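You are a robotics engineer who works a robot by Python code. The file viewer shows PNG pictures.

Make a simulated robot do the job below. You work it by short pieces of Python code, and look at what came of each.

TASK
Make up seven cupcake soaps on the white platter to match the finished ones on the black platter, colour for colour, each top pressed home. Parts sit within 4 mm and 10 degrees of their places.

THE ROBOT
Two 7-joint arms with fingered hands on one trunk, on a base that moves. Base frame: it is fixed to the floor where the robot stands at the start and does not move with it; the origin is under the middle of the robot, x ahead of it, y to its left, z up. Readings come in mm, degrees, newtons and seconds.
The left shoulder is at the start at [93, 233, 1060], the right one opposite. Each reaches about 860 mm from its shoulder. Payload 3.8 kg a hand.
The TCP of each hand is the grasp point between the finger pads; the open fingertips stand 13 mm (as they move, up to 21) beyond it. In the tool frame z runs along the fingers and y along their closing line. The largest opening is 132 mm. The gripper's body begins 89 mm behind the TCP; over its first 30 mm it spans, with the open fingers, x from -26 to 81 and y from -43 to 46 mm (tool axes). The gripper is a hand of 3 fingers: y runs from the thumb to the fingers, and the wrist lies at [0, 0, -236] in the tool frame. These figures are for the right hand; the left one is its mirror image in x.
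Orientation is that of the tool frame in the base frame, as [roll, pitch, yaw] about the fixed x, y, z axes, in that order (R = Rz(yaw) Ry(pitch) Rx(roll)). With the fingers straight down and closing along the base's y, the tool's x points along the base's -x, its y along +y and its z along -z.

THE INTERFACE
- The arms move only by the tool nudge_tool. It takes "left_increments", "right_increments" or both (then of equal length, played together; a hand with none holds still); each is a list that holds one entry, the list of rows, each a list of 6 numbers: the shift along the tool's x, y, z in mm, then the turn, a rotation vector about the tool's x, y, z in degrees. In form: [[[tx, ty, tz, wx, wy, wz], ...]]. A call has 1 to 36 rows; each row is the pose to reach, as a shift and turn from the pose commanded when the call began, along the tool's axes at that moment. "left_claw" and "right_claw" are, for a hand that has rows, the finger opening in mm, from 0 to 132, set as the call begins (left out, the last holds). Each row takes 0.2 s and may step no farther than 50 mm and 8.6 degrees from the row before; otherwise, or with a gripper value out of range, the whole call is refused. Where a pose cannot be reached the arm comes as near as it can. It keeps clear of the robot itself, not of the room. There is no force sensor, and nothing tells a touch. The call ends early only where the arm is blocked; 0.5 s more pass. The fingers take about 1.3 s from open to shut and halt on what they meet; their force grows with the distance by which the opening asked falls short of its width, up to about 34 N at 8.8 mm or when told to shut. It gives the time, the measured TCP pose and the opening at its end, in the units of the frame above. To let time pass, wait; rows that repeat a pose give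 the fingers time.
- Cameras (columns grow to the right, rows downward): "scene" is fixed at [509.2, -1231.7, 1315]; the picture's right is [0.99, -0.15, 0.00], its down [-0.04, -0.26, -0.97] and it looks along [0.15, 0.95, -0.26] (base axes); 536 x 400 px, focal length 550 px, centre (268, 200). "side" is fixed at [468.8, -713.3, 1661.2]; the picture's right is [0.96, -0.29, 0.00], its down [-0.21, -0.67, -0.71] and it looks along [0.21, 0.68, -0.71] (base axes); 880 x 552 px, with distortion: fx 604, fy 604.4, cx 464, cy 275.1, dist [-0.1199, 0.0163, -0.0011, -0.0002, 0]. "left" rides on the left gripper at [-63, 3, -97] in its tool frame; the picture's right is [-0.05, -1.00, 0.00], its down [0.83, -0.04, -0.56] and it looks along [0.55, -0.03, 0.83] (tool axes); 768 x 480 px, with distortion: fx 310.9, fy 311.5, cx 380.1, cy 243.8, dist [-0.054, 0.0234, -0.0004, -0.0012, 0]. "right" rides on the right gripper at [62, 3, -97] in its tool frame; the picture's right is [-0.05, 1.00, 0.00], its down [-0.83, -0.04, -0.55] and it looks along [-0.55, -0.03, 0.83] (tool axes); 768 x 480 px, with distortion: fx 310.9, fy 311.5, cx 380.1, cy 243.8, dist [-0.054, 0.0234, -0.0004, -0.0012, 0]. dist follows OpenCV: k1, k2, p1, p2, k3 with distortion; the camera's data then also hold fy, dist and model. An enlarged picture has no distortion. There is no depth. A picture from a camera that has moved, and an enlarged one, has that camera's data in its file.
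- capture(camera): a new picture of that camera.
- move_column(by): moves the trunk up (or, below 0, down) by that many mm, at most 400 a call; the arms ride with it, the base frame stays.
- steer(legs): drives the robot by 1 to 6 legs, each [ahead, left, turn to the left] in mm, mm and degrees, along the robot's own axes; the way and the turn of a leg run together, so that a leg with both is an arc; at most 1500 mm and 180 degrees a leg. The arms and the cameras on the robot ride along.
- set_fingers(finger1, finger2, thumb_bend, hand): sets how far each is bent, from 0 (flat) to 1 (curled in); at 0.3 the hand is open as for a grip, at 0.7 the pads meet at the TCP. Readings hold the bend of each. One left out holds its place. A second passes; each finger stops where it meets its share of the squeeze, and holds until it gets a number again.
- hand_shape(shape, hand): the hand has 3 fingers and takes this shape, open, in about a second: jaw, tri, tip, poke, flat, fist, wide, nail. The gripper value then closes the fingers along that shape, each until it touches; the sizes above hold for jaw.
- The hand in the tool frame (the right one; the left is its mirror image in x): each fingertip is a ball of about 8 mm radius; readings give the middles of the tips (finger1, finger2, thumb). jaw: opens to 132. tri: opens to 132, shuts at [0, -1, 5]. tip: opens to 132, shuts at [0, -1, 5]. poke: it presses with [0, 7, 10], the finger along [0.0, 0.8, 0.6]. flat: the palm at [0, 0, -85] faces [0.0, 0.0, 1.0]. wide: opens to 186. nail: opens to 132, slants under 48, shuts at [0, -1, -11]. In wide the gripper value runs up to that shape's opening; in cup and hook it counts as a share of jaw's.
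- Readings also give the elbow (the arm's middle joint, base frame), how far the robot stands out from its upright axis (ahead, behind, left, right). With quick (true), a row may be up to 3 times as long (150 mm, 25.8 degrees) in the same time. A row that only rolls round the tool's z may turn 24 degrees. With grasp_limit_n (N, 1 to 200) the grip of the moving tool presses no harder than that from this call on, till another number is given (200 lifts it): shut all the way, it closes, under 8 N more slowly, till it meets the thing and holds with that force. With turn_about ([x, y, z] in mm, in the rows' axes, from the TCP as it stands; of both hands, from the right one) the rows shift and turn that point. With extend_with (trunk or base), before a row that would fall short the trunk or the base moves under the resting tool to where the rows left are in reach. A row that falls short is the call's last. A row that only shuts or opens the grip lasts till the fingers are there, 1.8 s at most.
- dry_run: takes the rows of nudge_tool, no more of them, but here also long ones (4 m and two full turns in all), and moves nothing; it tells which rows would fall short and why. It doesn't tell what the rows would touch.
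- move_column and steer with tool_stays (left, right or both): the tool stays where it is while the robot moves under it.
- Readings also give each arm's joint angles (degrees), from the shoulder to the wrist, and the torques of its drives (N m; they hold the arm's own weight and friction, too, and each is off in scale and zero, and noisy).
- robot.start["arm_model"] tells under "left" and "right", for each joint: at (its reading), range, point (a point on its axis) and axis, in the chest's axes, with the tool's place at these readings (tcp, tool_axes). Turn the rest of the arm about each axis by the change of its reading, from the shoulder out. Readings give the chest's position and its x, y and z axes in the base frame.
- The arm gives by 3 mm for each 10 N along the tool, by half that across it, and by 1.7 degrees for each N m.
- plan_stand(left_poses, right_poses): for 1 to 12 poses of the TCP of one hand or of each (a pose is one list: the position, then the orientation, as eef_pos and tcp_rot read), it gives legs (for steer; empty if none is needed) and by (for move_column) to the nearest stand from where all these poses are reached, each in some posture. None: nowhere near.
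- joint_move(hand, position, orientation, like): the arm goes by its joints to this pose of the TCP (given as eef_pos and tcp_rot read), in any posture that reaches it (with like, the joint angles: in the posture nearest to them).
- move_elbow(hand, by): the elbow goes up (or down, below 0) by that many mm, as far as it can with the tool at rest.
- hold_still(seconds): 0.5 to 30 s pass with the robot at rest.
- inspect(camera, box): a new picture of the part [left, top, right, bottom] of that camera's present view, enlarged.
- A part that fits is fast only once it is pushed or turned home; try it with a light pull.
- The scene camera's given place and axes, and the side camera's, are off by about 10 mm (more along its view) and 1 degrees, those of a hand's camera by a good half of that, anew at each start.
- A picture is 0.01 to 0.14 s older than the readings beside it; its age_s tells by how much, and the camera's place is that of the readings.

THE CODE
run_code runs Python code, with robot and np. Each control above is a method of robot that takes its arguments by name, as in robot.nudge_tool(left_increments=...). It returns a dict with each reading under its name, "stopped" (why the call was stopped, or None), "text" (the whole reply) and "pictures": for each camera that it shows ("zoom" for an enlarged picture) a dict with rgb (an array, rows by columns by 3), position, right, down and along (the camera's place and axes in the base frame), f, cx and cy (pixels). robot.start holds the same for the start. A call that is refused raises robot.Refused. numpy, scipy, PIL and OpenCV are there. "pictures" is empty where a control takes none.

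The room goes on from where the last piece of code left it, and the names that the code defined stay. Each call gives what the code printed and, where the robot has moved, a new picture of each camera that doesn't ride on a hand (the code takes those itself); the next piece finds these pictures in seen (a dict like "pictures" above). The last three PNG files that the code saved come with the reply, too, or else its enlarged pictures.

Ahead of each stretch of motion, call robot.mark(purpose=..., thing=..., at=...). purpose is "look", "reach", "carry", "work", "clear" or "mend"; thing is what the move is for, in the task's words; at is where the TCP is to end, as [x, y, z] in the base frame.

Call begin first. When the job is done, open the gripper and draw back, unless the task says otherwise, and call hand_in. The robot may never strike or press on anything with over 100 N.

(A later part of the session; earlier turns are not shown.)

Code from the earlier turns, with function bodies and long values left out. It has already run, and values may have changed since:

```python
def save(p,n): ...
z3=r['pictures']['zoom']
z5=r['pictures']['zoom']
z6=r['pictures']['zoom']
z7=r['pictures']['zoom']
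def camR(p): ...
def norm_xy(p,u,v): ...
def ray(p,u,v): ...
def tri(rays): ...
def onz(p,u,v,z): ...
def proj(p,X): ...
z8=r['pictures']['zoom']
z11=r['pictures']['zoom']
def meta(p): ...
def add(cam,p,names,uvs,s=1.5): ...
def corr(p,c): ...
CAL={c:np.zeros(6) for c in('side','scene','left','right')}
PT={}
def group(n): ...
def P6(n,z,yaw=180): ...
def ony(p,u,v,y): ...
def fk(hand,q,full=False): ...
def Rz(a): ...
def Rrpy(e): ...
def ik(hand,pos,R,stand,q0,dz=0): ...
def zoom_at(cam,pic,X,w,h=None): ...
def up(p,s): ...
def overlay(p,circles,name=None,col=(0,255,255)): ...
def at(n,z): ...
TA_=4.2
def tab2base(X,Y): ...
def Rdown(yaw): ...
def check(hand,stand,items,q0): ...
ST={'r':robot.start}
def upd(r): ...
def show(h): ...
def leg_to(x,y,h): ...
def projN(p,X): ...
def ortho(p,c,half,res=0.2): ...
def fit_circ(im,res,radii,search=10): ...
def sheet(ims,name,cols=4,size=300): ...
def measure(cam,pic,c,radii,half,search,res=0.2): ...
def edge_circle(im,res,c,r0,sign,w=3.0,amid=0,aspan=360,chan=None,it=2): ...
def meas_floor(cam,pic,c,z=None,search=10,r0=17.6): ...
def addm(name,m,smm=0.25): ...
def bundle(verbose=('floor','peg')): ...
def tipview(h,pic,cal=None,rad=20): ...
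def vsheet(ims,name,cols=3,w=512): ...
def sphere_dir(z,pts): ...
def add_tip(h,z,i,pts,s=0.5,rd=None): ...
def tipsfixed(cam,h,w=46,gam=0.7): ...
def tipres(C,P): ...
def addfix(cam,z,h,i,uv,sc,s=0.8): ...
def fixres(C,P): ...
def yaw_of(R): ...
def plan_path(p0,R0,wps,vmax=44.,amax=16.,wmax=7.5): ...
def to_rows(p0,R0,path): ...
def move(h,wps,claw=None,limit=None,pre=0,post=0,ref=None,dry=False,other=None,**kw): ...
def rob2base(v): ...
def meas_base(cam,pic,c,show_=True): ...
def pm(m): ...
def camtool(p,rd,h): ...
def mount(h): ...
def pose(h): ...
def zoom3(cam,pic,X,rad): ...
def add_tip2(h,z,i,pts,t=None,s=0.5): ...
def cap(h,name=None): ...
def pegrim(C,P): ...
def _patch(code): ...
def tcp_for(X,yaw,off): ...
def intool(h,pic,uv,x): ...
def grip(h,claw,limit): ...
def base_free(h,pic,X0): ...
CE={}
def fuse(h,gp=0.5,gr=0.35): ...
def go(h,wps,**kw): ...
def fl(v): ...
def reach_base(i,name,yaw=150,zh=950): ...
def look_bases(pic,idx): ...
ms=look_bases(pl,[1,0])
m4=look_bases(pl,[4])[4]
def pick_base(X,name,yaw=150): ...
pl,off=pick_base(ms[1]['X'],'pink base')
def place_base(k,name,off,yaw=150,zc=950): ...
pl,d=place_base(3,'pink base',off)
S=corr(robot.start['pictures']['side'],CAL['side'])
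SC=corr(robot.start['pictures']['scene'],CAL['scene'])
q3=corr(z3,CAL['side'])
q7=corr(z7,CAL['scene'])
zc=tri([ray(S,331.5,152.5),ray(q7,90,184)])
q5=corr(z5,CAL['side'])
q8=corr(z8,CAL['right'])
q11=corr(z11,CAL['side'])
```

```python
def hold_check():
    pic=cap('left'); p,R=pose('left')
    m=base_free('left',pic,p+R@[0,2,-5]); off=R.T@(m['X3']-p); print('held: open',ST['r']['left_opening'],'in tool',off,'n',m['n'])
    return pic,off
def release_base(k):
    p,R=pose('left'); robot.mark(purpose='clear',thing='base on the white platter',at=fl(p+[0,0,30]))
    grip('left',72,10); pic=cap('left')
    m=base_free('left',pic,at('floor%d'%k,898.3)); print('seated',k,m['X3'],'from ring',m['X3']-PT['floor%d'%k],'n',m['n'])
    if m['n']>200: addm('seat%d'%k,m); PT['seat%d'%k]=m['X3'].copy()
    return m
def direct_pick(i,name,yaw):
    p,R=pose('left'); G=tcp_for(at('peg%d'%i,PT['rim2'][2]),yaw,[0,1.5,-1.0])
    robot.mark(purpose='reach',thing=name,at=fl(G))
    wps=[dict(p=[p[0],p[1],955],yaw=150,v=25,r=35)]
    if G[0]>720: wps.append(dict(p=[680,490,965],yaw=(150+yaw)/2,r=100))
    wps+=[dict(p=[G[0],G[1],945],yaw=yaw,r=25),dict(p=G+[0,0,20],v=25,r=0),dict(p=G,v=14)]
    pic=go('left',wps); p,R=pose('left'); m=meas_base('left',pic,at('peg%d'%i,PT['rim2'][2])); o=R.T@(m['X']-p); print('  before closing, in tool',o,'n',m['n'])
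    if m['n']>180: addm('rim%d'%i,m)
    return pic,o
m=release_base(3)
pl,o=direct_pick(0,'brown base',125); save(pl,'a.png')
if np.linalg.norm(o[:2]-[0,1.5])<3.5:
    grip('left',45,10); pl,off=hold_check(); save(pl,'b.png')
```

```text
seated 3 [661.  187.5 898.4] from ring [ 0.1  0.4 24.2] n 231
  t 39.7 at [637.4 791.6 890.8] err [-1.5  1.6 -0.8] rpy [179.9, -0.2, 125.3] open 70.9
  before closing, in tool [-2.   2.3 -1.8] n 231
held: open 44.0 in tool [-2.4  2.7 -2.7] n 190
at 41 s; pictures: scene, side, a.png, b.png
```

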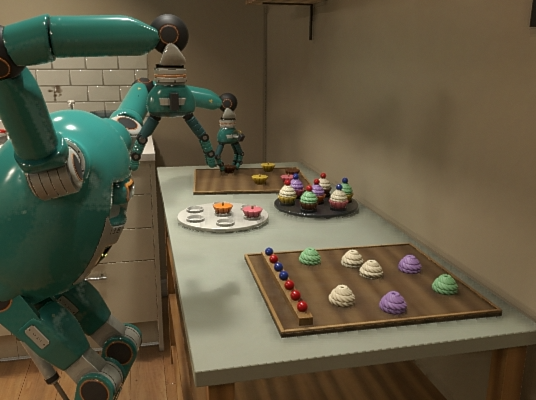

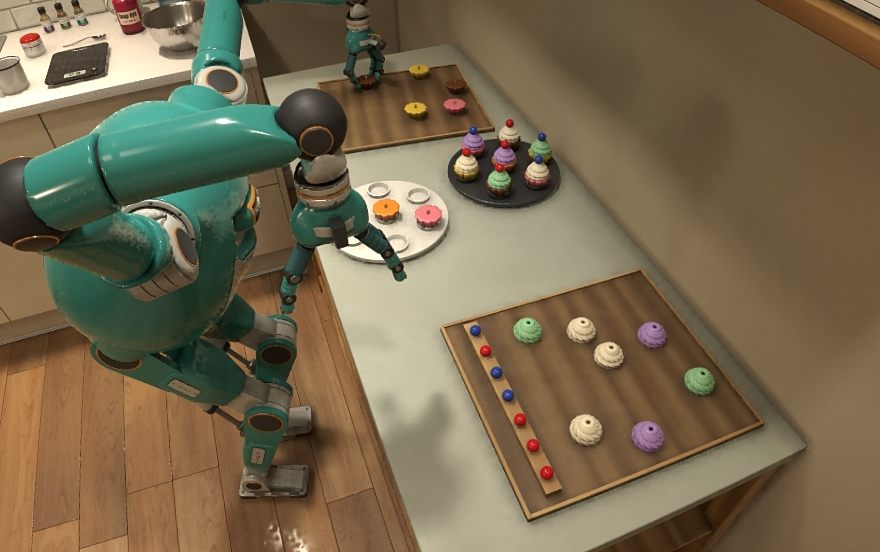

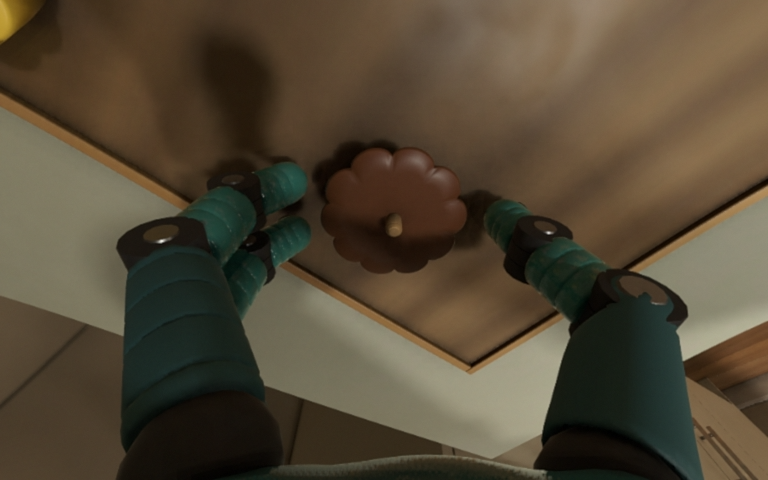

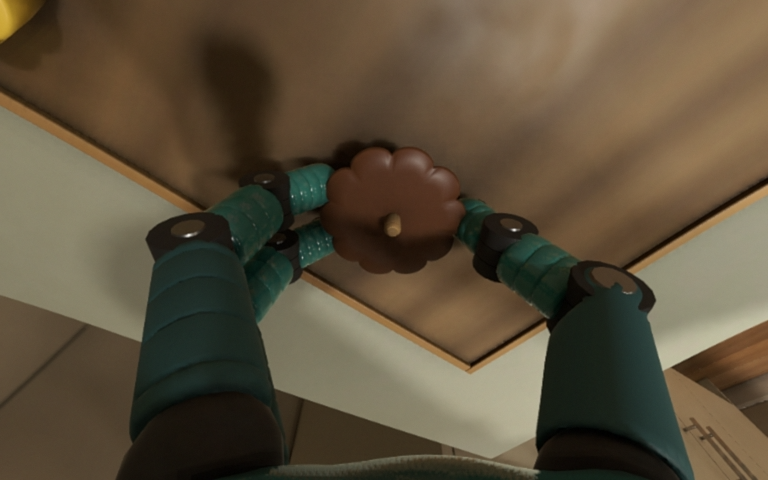

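```python
pl,d=place_base(4,'brown base',[-1,2,-4]); save(pl,'a.png')
if np.linalg.norm(d[:2])<3.5 and 22<d[2]<31:
    m=release_base(4)
    p,R=pose('left'); X=at('peg3',945)
    robot.mark(purpose='reach',thing='yellow base',at=fl(at('peg3',891)))
    pl=go('left',[dict(p=[p[0],p[1],955],yaw=150,v=25,r=35),dict(p=[660,450,965],r=100),dict(p=X)]); save(pl,'b.png')
    ms=look_bases(pl,[3]); ms[3]['I'].save('c.png')
```

```text
t 46.2 at [582.9 140.2 897.6] err [-0.6 -0.9  2.4] rpy [179.9, 0.0, 150.0] open 43.3
  rim [585.8 141.  902.4] from ring [ 0.9 -1.6 28.2] in tool [-2.1  2.2 -4.9] n 180
seated 4 [584.8 142.5 899. ] from ring [-0.1 -0.1 24.9] n 224
  t 50.9 at [732.7 605.2 944.7] err [-0.4  0.5 -0.3] rpy [180.0, 0.0, 150.0] open 71.6
rim3 {'X': [732.36, 603.28, 892.63], 'r': 28.34, 'depth': 3.11, 'ph': 29.58, 'n': 227}
at 51 s; pictures: scene, side, a.png, b.png, c.png
```

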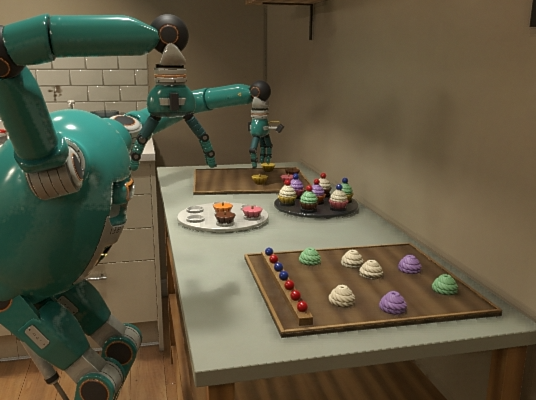

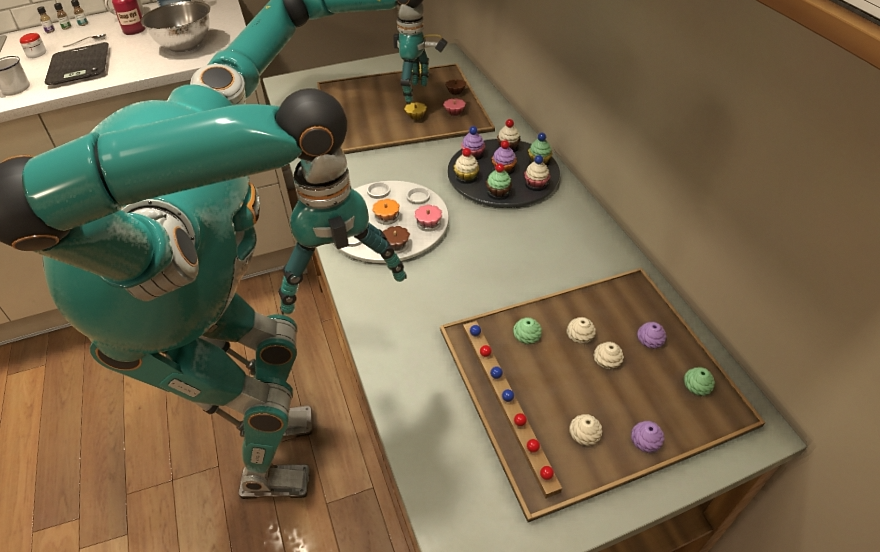

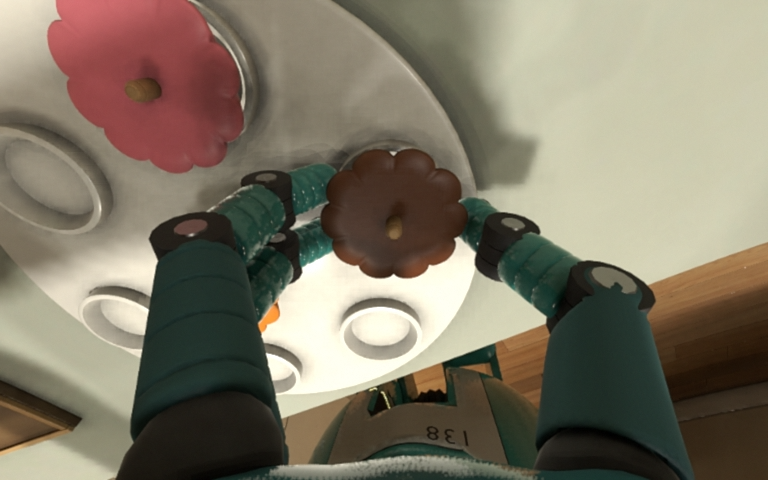

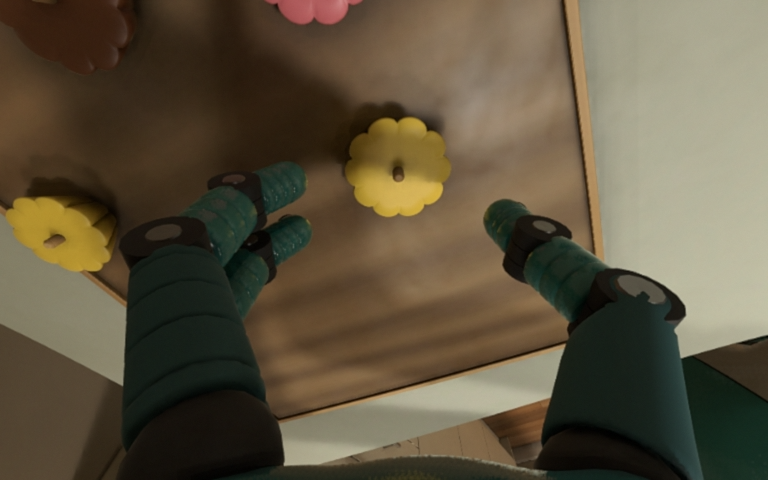

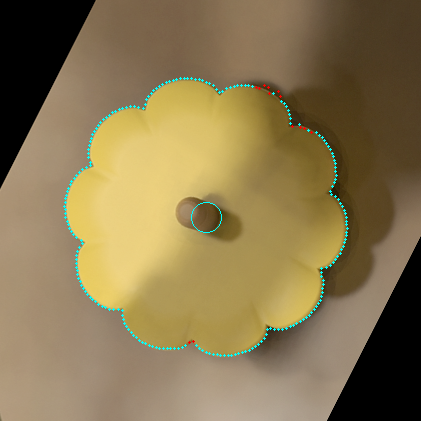

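```python
addm('rim3',ms[3]); bundle(('peg',))
def pick_base(X,name,yaw=150):
    G=tcp_for([X[0],X[1],PT['rim2'][2]],yaw,[0,1.5,-1.5])
    robot.mark(purpose='reach',thing=name,at=fl(G))
    go('left',[dict(p=G+[0,0,25],yaw=yaw),dict(p=G,v=16)])
    grip('left',45,10); return hold_check()
pl,off=pick_base(ms[3]['X'],'yellow base')
assert -9<off[2]<0 and np.linalg.norm(off[:2])<5
pl,d=place_base(5,'yellow base',off); save(pl,'a.png')
assert np.linalg.norm(d[:2])<3.5 and 22<d[2]<31
m=release_base(5)
pl,o=direct_pick(6,'pink base',150); save(pl,'b.png')
```

```text
left [-6.53, 6.83, -6.49, 0.3, 0.27, 0.18] sd [0.59, 0.54, 0.57, 0.21, 0.19, 0.12]
right [4.42, 5.13, -3.56, 0.15, -0.05, -0.16] sd [0.47, 0.43, 0.56, 0.11, 0.1, 0.09]
peg0 [640.4 790.9 901.4] [0.7 0.8 0.9]
peg1 [683.3 719.4 901.4] [0.5 0.6 0.9]
peg2 [625.7 629.2 901.4] [0.6 0.6 0.9]
peg3 [732.7 603.4 901.4] [0.7 0.8 0.9]
peg4 [789.8 806.1 901.4] [0.8 1.2 0.9]
peg5 [863.3 695.6 901.4] [1.1 2.2 0.9]
peg6 [831.  594.4 901.4] [1.  2.  0.9]
rms/sigma 0.25 nuis rms 0.21
  t 52.1 at [732.3 602.  891.6] err [0.7 0.  0.3] rpy [179.9, 0.1, 150.0] open 71.6
held: open 45.4 in tool [-0.4  2.3 -3.1] n 199
  t 57.5 at [506.5 183.9 896.4] err [-0.4 -0.4  1.2] rpy [179.9, 0.1, 150.0] open 43.8
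  rim [508.2 185.7 900. ] from ring [-0.1 -0.4 25.8] in tool [-0.5  2.5 -3.6] n 232
seated 5 [508.9 185.9 899. ] from ring [ 0.6 -0.2 24.8] n 236
  t 62.9 at [830.9 593.2 889.5] err [ 0.6  0.1 -2.3] rpy [-179.8, 0.2, 149.9] open 71.3
  before closing, in tool [-0.1  1.  -3.3] n 230
at 63 s; pictures: scene, side, a.png, b.png
```

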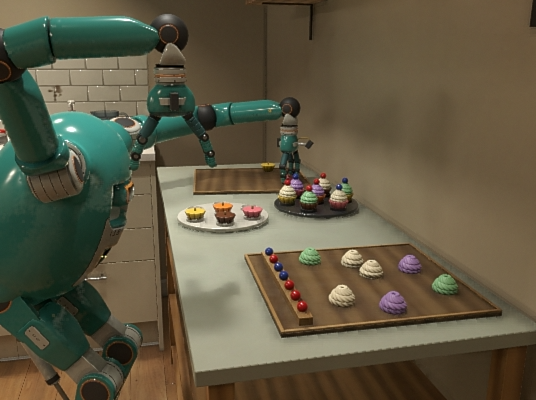

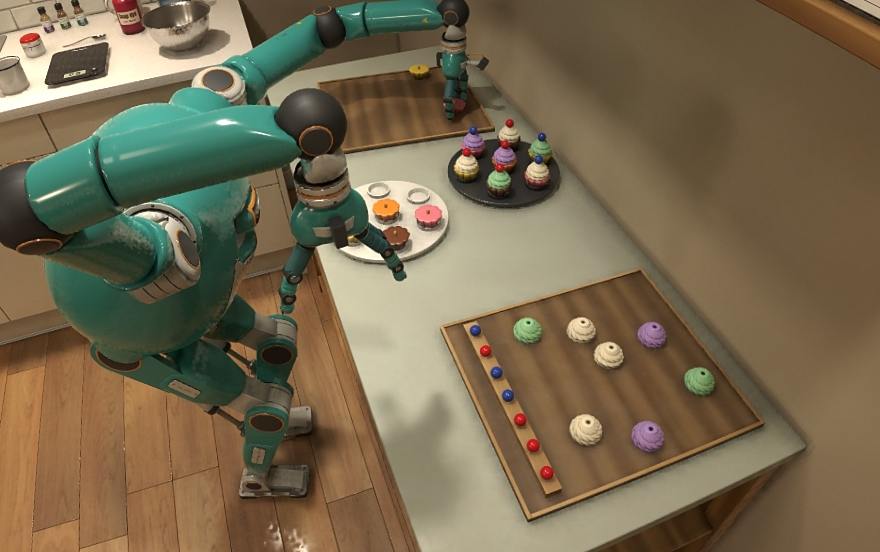

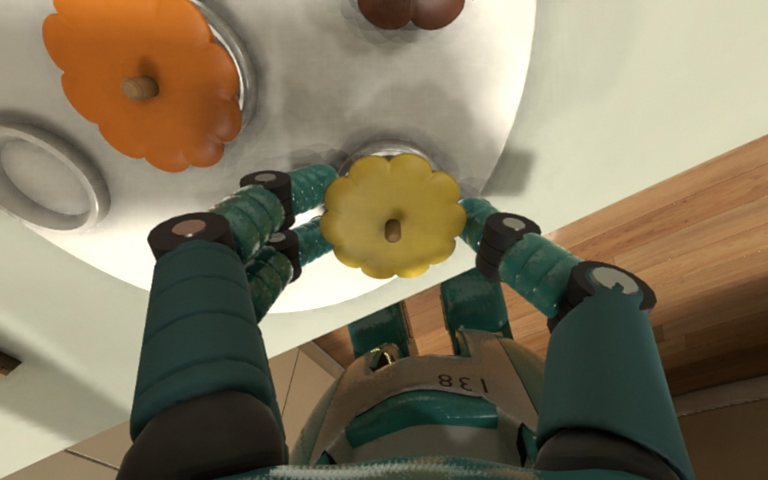

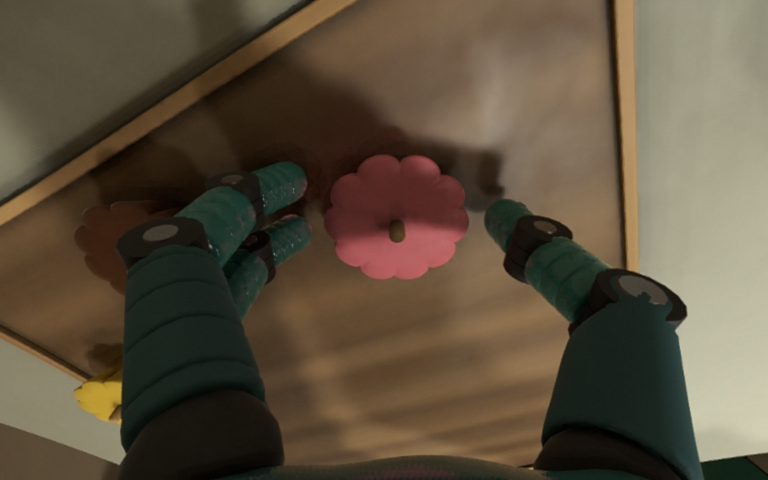

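```python
grip('left',45,10); pl,off=hold_check()
assert -9<off[2]<0 and np.linalg.norm(off[:2])<5
pl,d=place_base(0,'pink base',off); save(pl,'a.png')
assert np.linalg.norm(d[:2])<3.5 and 22<d[2]<31
m=release_base(0)
for i,yaw in((4,115),(5,170)):
    p,R=pose('left'); G=at('peg%d'%i,892)
    go('left',[dict(p=[p[0],p[1],955],yaw=150,v=25,r=35),dict(p=[680,490,965],yaw=(150+yaw)/2,r=100),dict(p=[G[0],G[1],945],yaw=yaw,r=25),dict(p=G,v=14)],dry=True)
```

```text
held: open 39.6 in tool [ -1.6   2.3 -12.5] n 131
Traceback (most recent call last):
  File "code38", line 3, in <module>
    assert -9<off[2]<0 and np.linalg.norm(off[:2])<5
           ^^^^^^^^^^^^^^^^^^^^^^^^^^^^^^^^^^^^^^^^^
AssertionError
at 64 s; pictures: scene, side, 198_zoom.png, 199_zoom.png, 200_zoom.png
```

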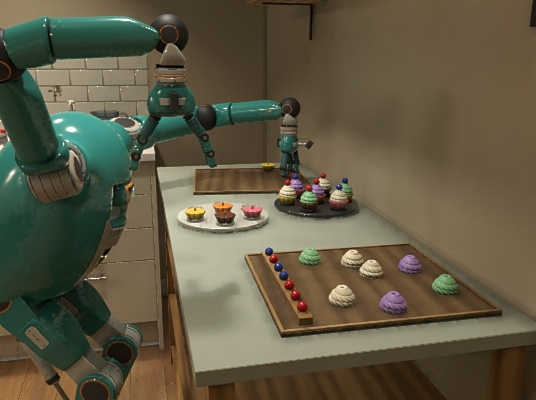

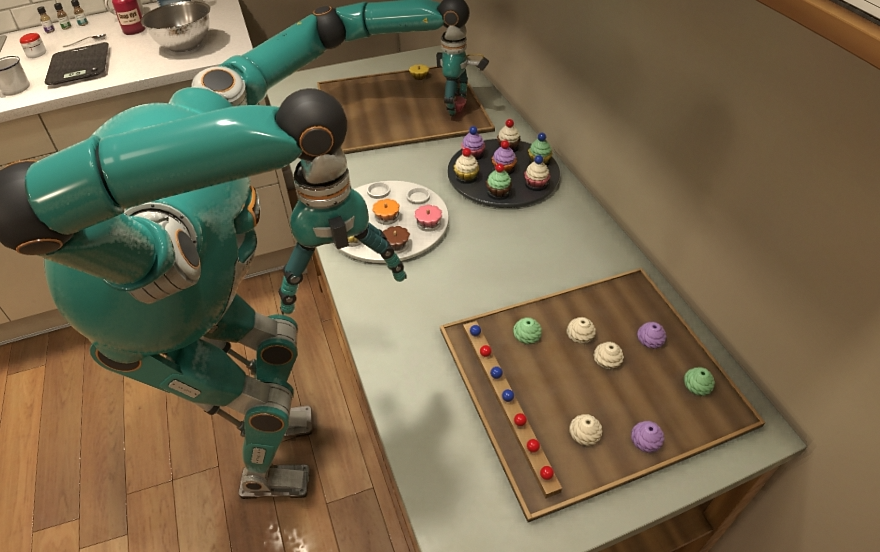

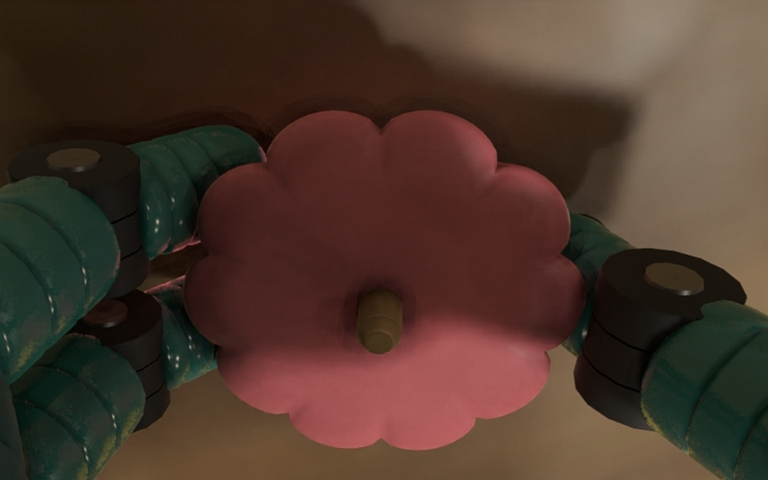

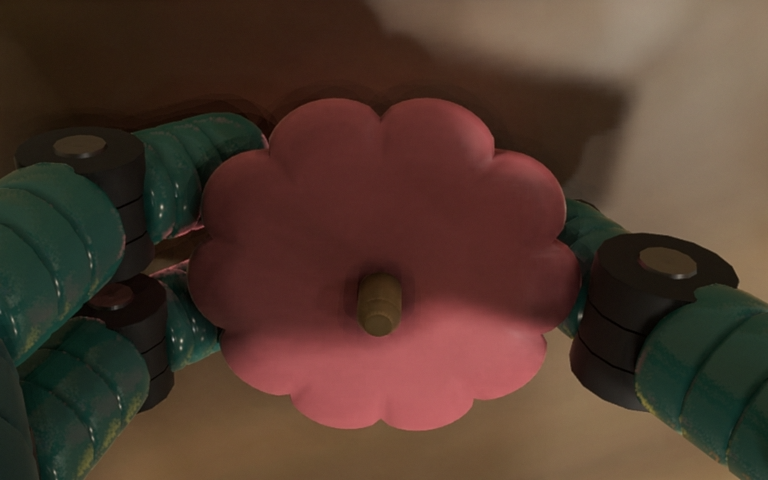

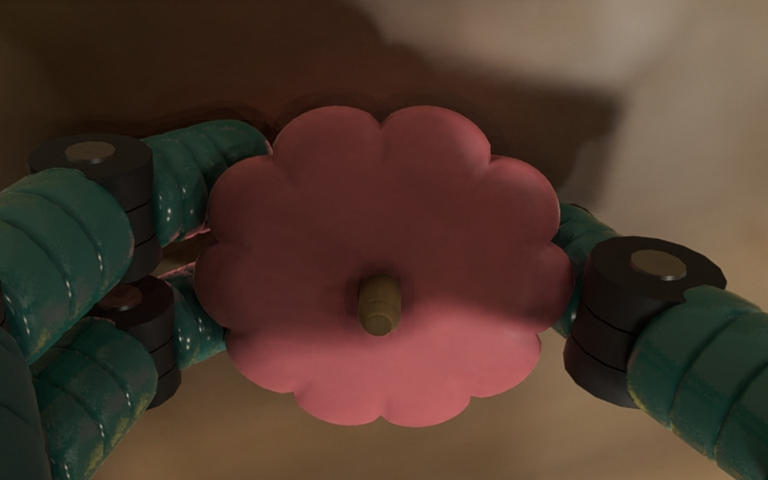

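```python
def place_base(k,name,off,yaw=150,zc=950):
    Pl=tcp_for(at('floor%d'%k,PT['floor6'][2]+24),yaw,[off[0]*.5,off[1],-3.0 if off[2]>-8 else -1.5]); p,R=pose('left')
    robot.mark(purpose='carry',thing=name,at=fl(Pl))
    wps=[dict(p=[p[0],p[1],zc],yaw=yaw_of(CE['left'][1]),v=25,r=35)]
    if p[0]>760: wps.append(dict(p=[680,490,zc+10],yaw=yaw,r=100))
    wps+=[dict(p=[Pl[0],Pl[1],zc+5],yaw=yaw,r=28),dict(p=Pl+[0,0,18],v=25,r=0),dict(p=Pl,v=9)]
    pic=go('left',wps); p,R=pose('left')
    m=base_free('left',pic,p+R@np.array(off)); print('  rim',m['X3'],'from ring',m['X3']-PT['floor%d'%k],'in tool',R.T@(m['X3']-p),'n',m['n'])
    return pic,m['X3']-PT['floor%d'%k]
pl,d=place_base(0,'pink base',off); save(pl,'a.png')
save(up(zoom_at('scene',SC,pose('left')[0],56),1.5),'b.png')
```

```text
t 68.5 at [505.5 273.2 896.9] err [-0.4  0.6  0.2] rpy [-179.8, 0.2, 149.9] open 38.2
  rim [507.3 273.7 903.1] from ring [-0.5 -0.5 29. ] in tool [-1.3  1.3 -6.3] n 107
at 69 s; pictures: scene, side, a.png, b.png
```

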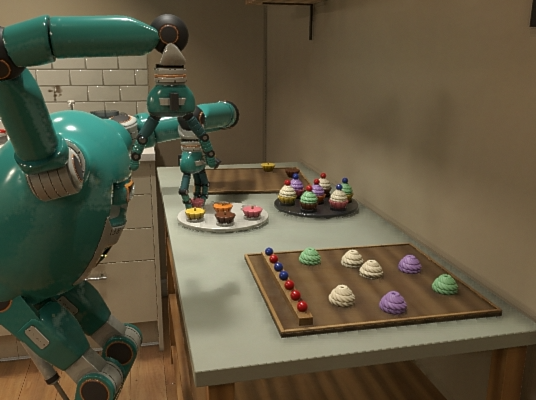

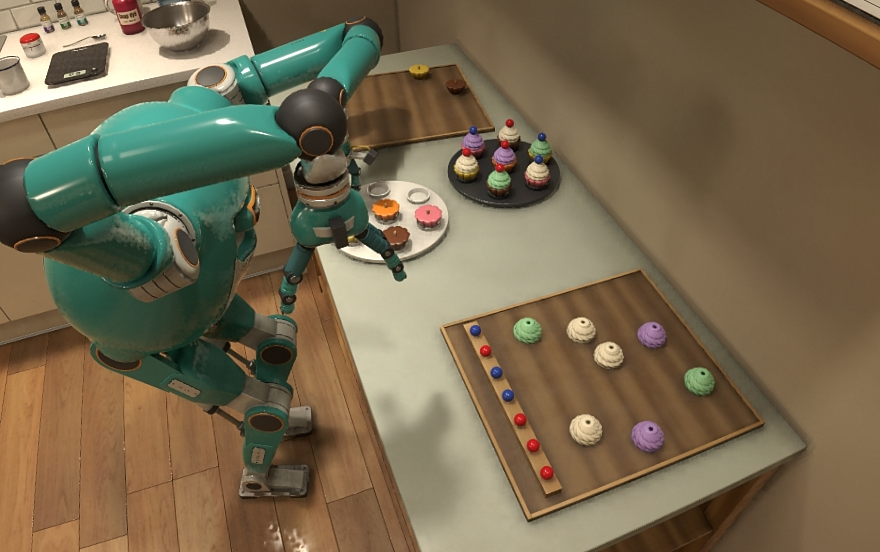

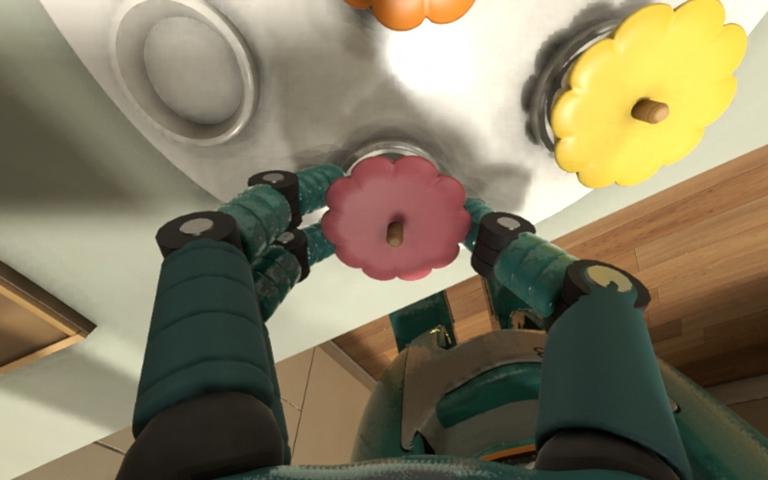

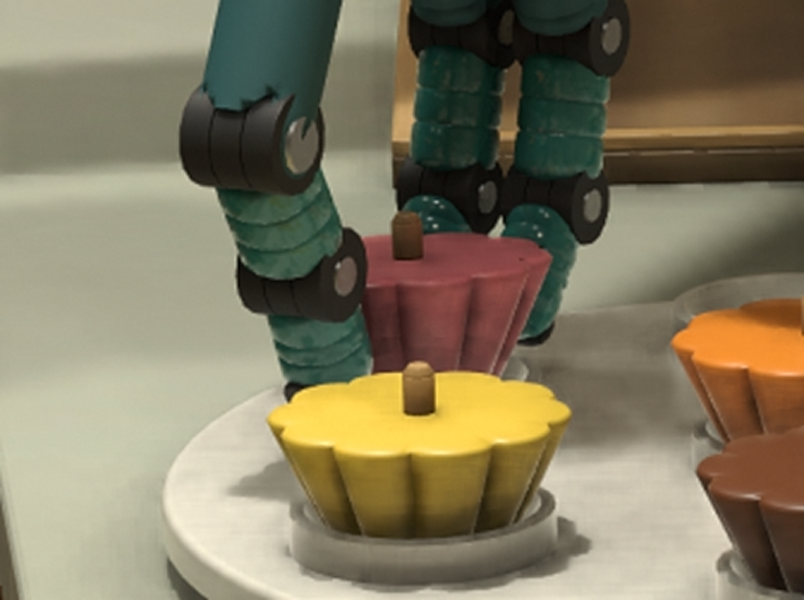

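```python
m=release_base(0); m['I'].save('a.png')
for i,yaw in((4,115),(5,170)):
    p,R=pose('left'); G=at('peg%d'%i,892)
    go('left',[dict(p=[p[0],p[1],955],yaw=150,v=25,r=35),dict(p=[680,490,965],yaw=(150+yaw)/2,r=100),dict(p=[G[0],G[1],945],yaw=yaw,r=25),dict(p=G,v=14)],dry=True)
```

```text
seated 0 [508.3 274.6 898.7] from ring [ 0.5  0.4 24.5] n 235
22 rows; every row is in reach
left fingertips at the last pose, as now bent (base frame): [[835.0, 813.0, 886.0], [824.0, 834.0, 887.0], [749.0, 786.0, 887.0]]
21 rows; every row is in reach
left fingertips at the last pose, as now bent (base frame): [[883.0, 736.0, 886.0], [859.0, 739.0, 887.0], [856.0, 651.0, 887.0]]
at 70 s; pictures: scene, side, a.png
```

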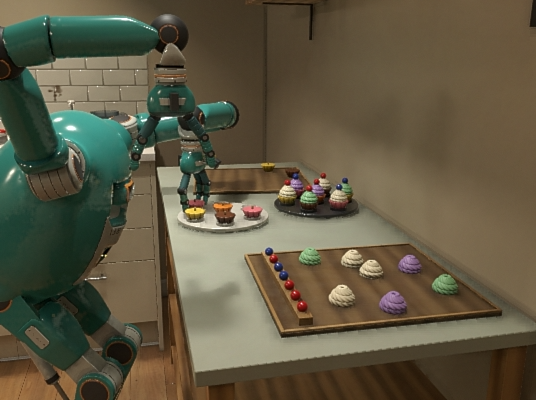

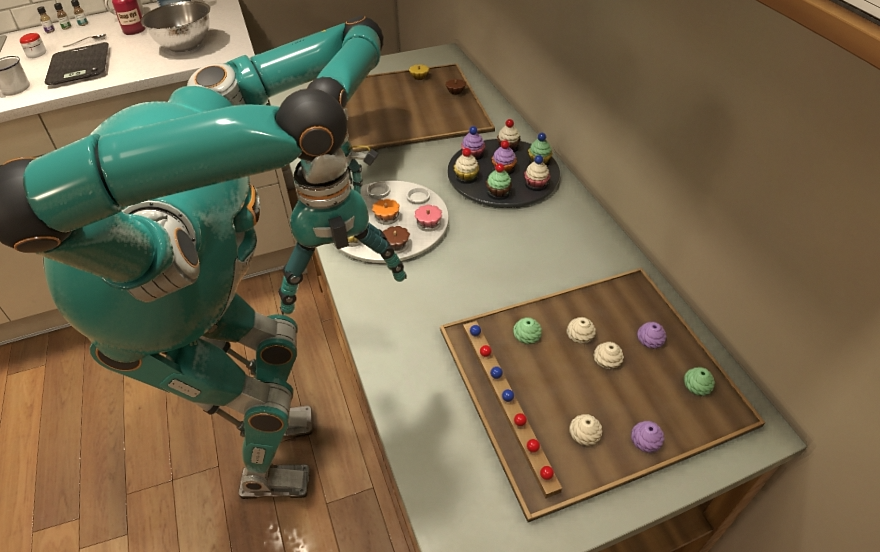

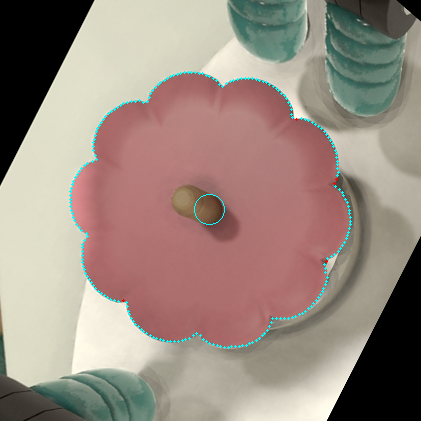

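```python
def direct_pick(i,name,yaw,dz=0):
    p,R=pose('left'); G=tcp_for(at('peg%d'%i,PT['rim2'][2]+dz),yaw,[0,1.5,-1.0])
    robot.mark(purpose='reach',thing=name,at=fl(G))
    wps=[dict(p=[p[0],p[1],955],yaw=150,v=25,r=35)]
    if G[0]>720: wps.append(dict(p=[680,490,960],yaw=(150+yaw)/2,r=100))
    wps+=[dict(p=[G[0],G[1],945],yaw=yaw,r=25),dict(p=G+[0,0,20],v=25,r=0),dict(p=G,v=14)]
    pic=go('left',wps); p,R=pose('left'); m=meas_base('left',pic,at('peg%d'%i,PT['rim2'][2])); o=R.T@(m['X']-p); print('  before closing, in tool',o,'n',m['n'])
    if m['n']>180: addm('rim%d'%i,m)
    return pic,o
pl,o=direct_pick(4,'yellow base',108,1.5); save(pl,'a.png')
assert np.linalg.norm(o[:2]-[0,1.5])<3.5 and -5<o[2]<1
grip('left',45,10); pl,off=hold_check()
assert -14<off[2]<0 and np.linalg.norm(off[:2])<5
pl,d=place_base(2,'yellow base',off); save(pl,'b.png')
```

```text
t 74.6 at [788.7 804.2 892.6] err [ 0.3 -1.4 -0.7] rpy [-179.6, 0.1, 108.1] open 72.3
  before closing, in tool [ 1.4  1.5 -0.2] n 226
held: open 46.1 in tool [ 0.9  1.7 -1.6] n 199
  t 80.6 at [659.  274.  895.7] err [-0.9  0.7  0.5] rpy [-179.9, 0.0, 150.1] open 44.8
  rim [660.8 274.6 900. ] from ring [ 0.4 -0.4 25.8] in tool [-1.2  1.4 -4.3] n 180
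at 81 s; pictures: scene, side, a.png, b.png
```

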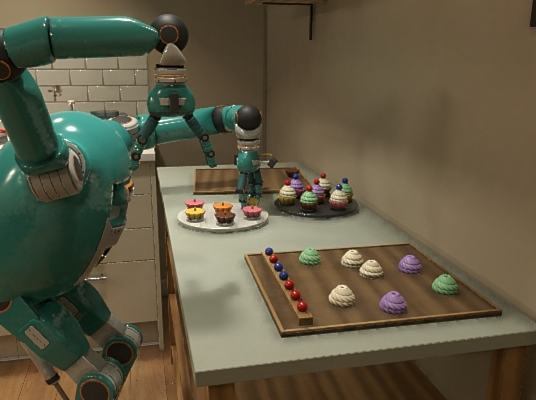

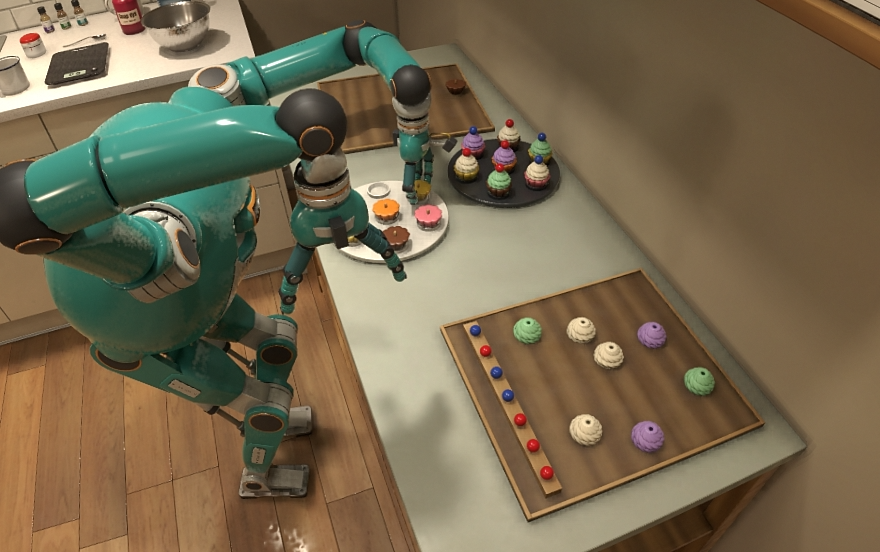

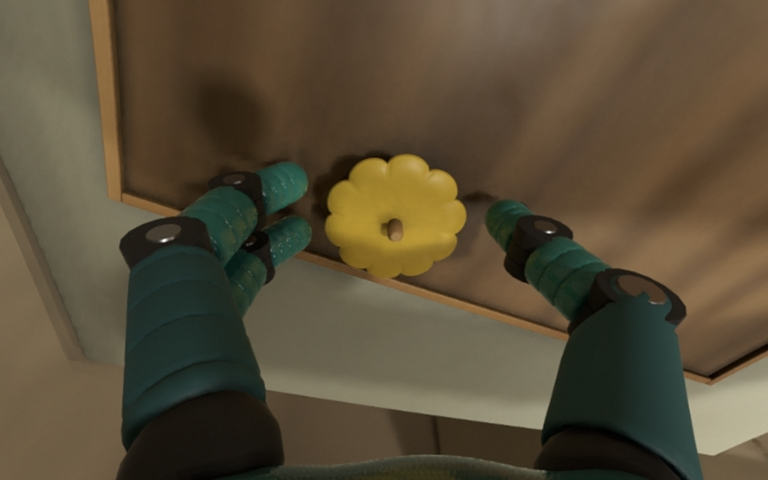

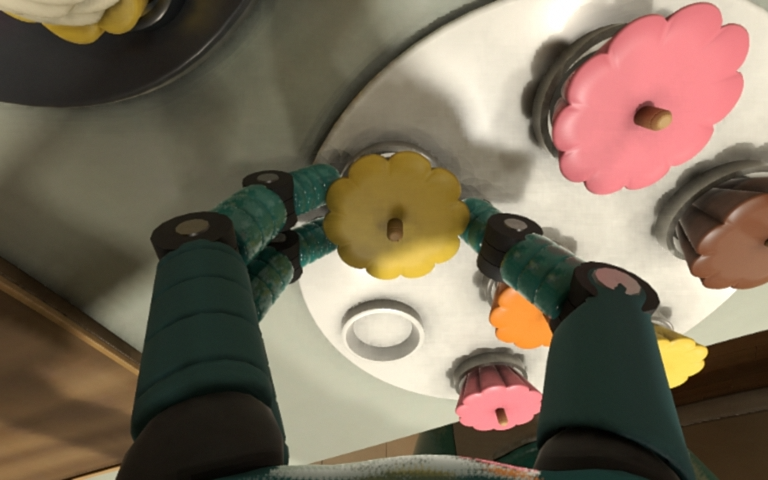

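```python
m=release_base(2)
pl,o=direct_pick(5,'brown base',170,1.0); save(pl,'a.png')
assert np.linalg.norm(o[:2]-[0,1.5])<3.5 and -5<o[2]<1
grip('left',45,10); pl,off=hold_check()
assert -14<off[2]<0 and np.linalg.norm(off[:2])<5
pl,d=place_base(1,'brown base',off); save(pl,'b.png')
```

```text
seated 2 [660.3 275.1 898.1] from ring [-0.1  0.1 23.9] n 234
  t 85.8 at [863.7 694.  892.7] err [ 0.7 -0.1 -0.1] rpy [179.9, 0.2, 169.9] open 71.2
  before closing, in tool [ 0.4  1.8 -0.1] n 236
held: open 45.8 in tool [ 0.5  2.2 -0.9] n 195
  t 91.4 at [583.  318.1 895.7] err [-0.1  1.5  0.5] rpy [179.9, 0.2, 150.0] open 42.8
  rim [583.3 319.4 899.5] from ring [-0.6  0.7 25.3] in tool [ 0.3  1.3 -3.8] n 92
at 91 s; pictures: scene, side, a.png, b.png
```

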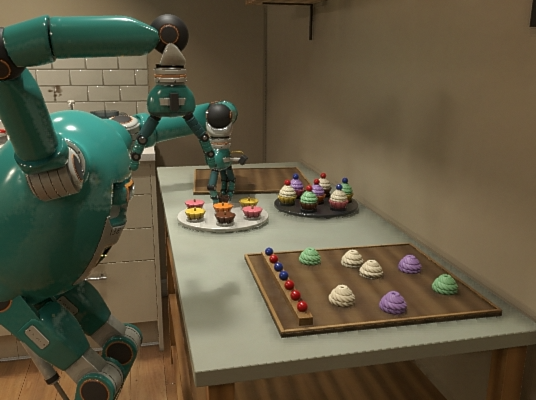

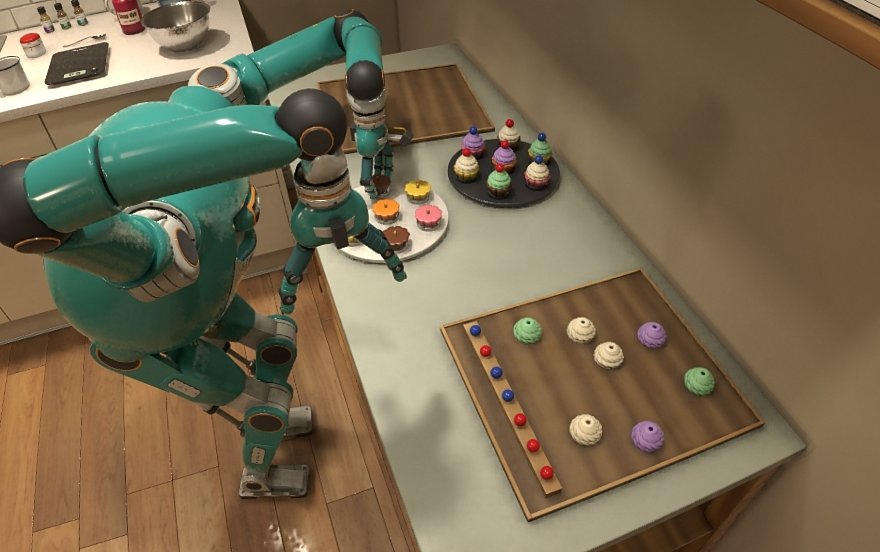

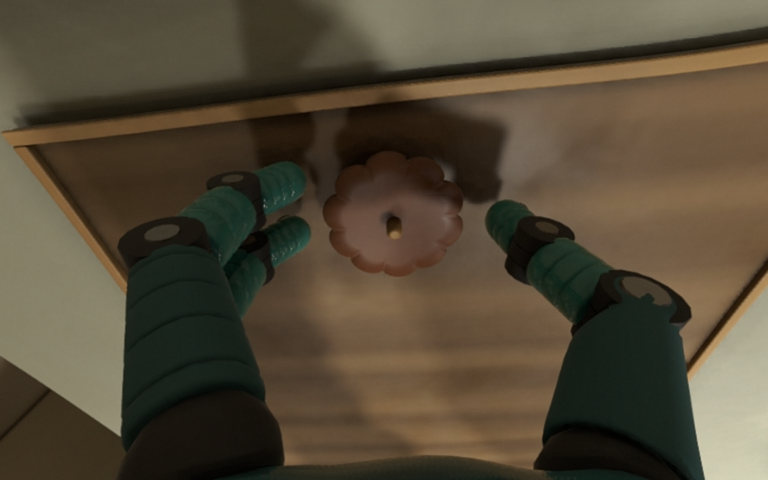

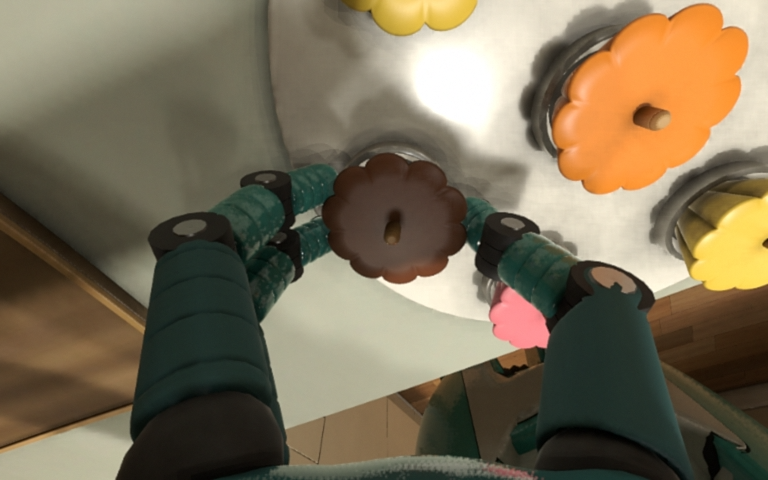

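```python
m=release_base(1); m['I'].save('a.png')
bundle(('seat','floor6','top'))
print(ST['r']['robot x, y, heading'])
for yaw in (270,330):
  for lab,kw in [('tops',dict(right_poses=[P6('top%d'%i,885,yaw) for i in (0,4,5,6)]+[P6('top5',930,yaw),P6('berry6',895,yaw)]+[P6('ring%d'%i,920,yaw) for i in (0,1,2,5)]+[P6('ring1',1000,yaw)]))]:
    try: r=robot.plan_stand(**kw); print(yaw,lab,r['text'])
    except Exception as e: print(lab,e)
for X,Y,h in [(170,-30,45)]:
    st=list(tab2base(X,Y))+[h+TA_]; print(st)
    for yaw in (270,330):
        check('right',st,[('top%d'%i,z,yaw) for i in (0,3,4,5,6) for z in(885,)]+[('top5',945,yaw),('berry0',895,yaw),('berry6',895,yaw)]+[('ring%d'%i,z,yaw) for i in (0,1,2,4,5) for z in (915,1000)],[90,70,-40,90,-75,95,60])
```

```text
seated 1 [583.7 319.5 897.7] from ring [-0.2  0.9 23.5] n 233
left [-6.48, 6.87, -6.45, 0.29, 0.29, 0.19] sd [0.55, 0.53, 0.55, 0.2, 0.18, 0.12]
right [4.42, 5.14, -3.59, 0.14, -0.05, -0.16] sd [0.47, 0.43, 0.55, 0.11, 0.1, 0.09]
floor6 [584.5 230.8 874.1] [0.4 0.4 0.8]
seat0 [507.9 274.5 898.3] [0.6 0.6 1. ]
seat1 [584.  319.1 898.3] [0.6 0.6 1. ]
seat2 [660.4 275.1 898.3] [0.6 0.6 1. ]
seat3 [661.  187.3 898.3] [0.6 0.6 1. ]
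seat4 [584.7 142.7 898.3] [0.6 0.6 1. ]
seat5 [508.3 186.2 898.3] [0.6 0.6 1. ]
seat6 [584.6 230.7 898.3] [0.6 0.6 1. ]
top0 [ 751.  -130.8  897.3] [0.9 0.7 1. ]
top1 [ 838.8 -156.2  897.3] [1.1 0.8 1. ]
top2 [ 860.6 -218.3  897.3] [1.2 0.9 1. ]
top3 [ 767.7 -333.   897.3] [1.1 1.  1. ]
top4 [ 949.8 -200.9  897.3] [1.4 1.  1. ]
top5 [ 977.8 -308.9  897.2] [1.6 1.  1. ]
top6 [ 850.9 -371.6  897.3] [1.3 1.1 1. ]
rms/sigma 0.24 nuis rms 0.19
[163.4, 282.0, -10.5]
270 tops legs: [[75.0, -450.0, 0.0], [0.0, 0.0, 90.0]]
by: 100.0
330 tops legs: [[75.0, -450.0, 0.0], [0.0, 0.0, 90.0]]
by: 100.0
[np.float64(171.74060704198683), np.float64(-17.468940805036354), 49.2]
   top0 885 270 err 0.0 [ 92. 139. -76. 123. -67.  73.  55.] [ 561.4 -349.8 1196.1]
   top3 885 270 err 35.1 [ 53. 145. -90.  95. -27.  57.  -9.] [ 559.  -289.8 1264.7]
   top4 885 270 err 0.0 [ 76. 116. -68.  65. -62.  82.  20.] [ 662.7 -279.6 1150. ]
   top5 885 270 err 0.0 [ 65. 110. -67.  36. -54.  87.  -4.] [ 681.8 -264.9 1121.2]
   top6 885 270 err 0.0 [ 102.  141. -101.   78.  -64.   79.    5.] [ 554.9 -369.8 1164.5]
   top5 945 270 err 0.0 [ 77. 106. -52.  25. -79. 101.  -6.] [ 691.3 -247.7 1120.7]
   berry0 895 270 err 0.0 [113. 145. -83. 141. -71.  85.  70.] [ 535.1 -385.5 1148.6]
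   berry6 895 270 err 30.5 [-41. 145. -90. 107.  69.  82. -97.] [ 688.6 -129.5 1174.7]
   ring0 915 270 err 0.0 [111.  50. -55. 111. -83. 106. 136.] [ 692.3   55.7 1064.5]
   ring0 1000 270 err 0.0 [122.  51. -55. 104. -73. 110. 135.] [ 682.4   58.4 1125.5]
   ring1 915 270 err 0.0 [110.  49. -54.  94. -89. 108. 118.] [ 692.5   55.5 1060.1]
   ring1 1000 270 err 0.0 [121.  50. -55.  87. -82. 113. 117.] [ 681.8   63.  1116.2]
   ring2 915 270 err 0.0 [105.  60. -51.  95. -89. 108. 108.] [ 718.1   -3.3 1058.6]
   ring2 1000 270 err 0.0 [118.  61. -55.  88. -81. 113. 106.] [ 709.     5.6 1116.1]
   ring4 915 270 err 0.0 [ 99.  78. -44. 129. -75. 103. 126.] [ 732.9 -106.1 1076.5]
   ring4 1000 270 err 0.0 [112.  78. -44. 122. -64. 110. 126.] [ 726.6  -93.9 1120.9]
   ring5 915 270 err 0.0 [108.  62. -52. 129. -76. 103. 143.] [ 719.8  -11.1 1075.4]
   ring5 1000 270 err 0.0 [121.  64. -52. 122. -64. 107. 141.] [ 709.8  -10.9 1136.6]
   top0 885 330 err 0.0 [-11.  76.  62. 119. -87. 113.   6.] [ 612.8 -368.6 1003.8]
   top3 885 330 err 35.1 [ 53. 145. -90.  95. -27.  57. -69.] [ 559.  -289.7 1264.7]
   top4 885 330 err 0.0 [ 78. 116. -70.  66. -63.  82. -40.] [ 662.7 -280.  1149.4]
   top5 885 330 err 0.0 [ 65. 110. -67.  36. -54.  87. -64.] [ 681.8 -264.9 1121.2]
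   top6 885 330 err 0.0 [ 108.  141. -102.   77.  -69.   82.  -54.] [ 553.3 -375.8 1151.2]
   top5 945 330 err 0.0 [ 76. 106. -52.  25. -79. 101. -66.] [ 691.3 -247.7 1120.6]
   berry0 895 330 err 0.0 [114. 145. -83. 141. -71.  85.  10.] [ 535.1 -385.6 1148.3]
   berry6 895 330 err 30.5 [ -41.  145.  -90.  107.   69.   82. -157.] [ 688.6 -129.5 1174.7]
   ring0 915 330 err 0.0 [110.  49. -53. 111. -84. 108.  76.] [ 691.2   57.9 1057. ]
   ring0 1000 330 err 0.0 [120.  49. -51. 104. -75. 113.  76.] [ 681.5   64.5 1113.1]
   ring1 915 330 err 0.0 [110.  49. -54.  94. -89. 108.  58.] [ 692.5   55.7 1059.5]
   ring1 1000 330 err 0.0 [121.  50. -55.  87. -82. 113.  57.] [ 681.8   63.  1116.2]
   ring2 915 330 err 0.0 [105.  60. -51.  95. -89. 108.  48.] [ 718.1   -3.1 1057.9]
   ring2 1000 330 err 0.0 [118.  61. -55.  88. -81. 113.  46.] [ 709.     5.6 1116.1]
   ring4 915 330 err 0.0 [ 95.  76. -40. 129. -76. 106.  67.] [ 733.7 -101.3 1063.4]
   ring4 1000 330 err 0.0 [109.  76. -40. 122. -65. 113.  68.] [ 728.6  -86.3 1108.6]
   ring5 915 330 err 0.0 [105.  60. -48. 129. -77. 107.  83.] [ 718.8   -5.4 1059.6]
   ring5 1000 330 err 0.0 [117.  61. -45. 122. -65. 112.  83.] [ 710.4    3.  1113.8]
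at 92 s; pictures: scene, side, a.png
```

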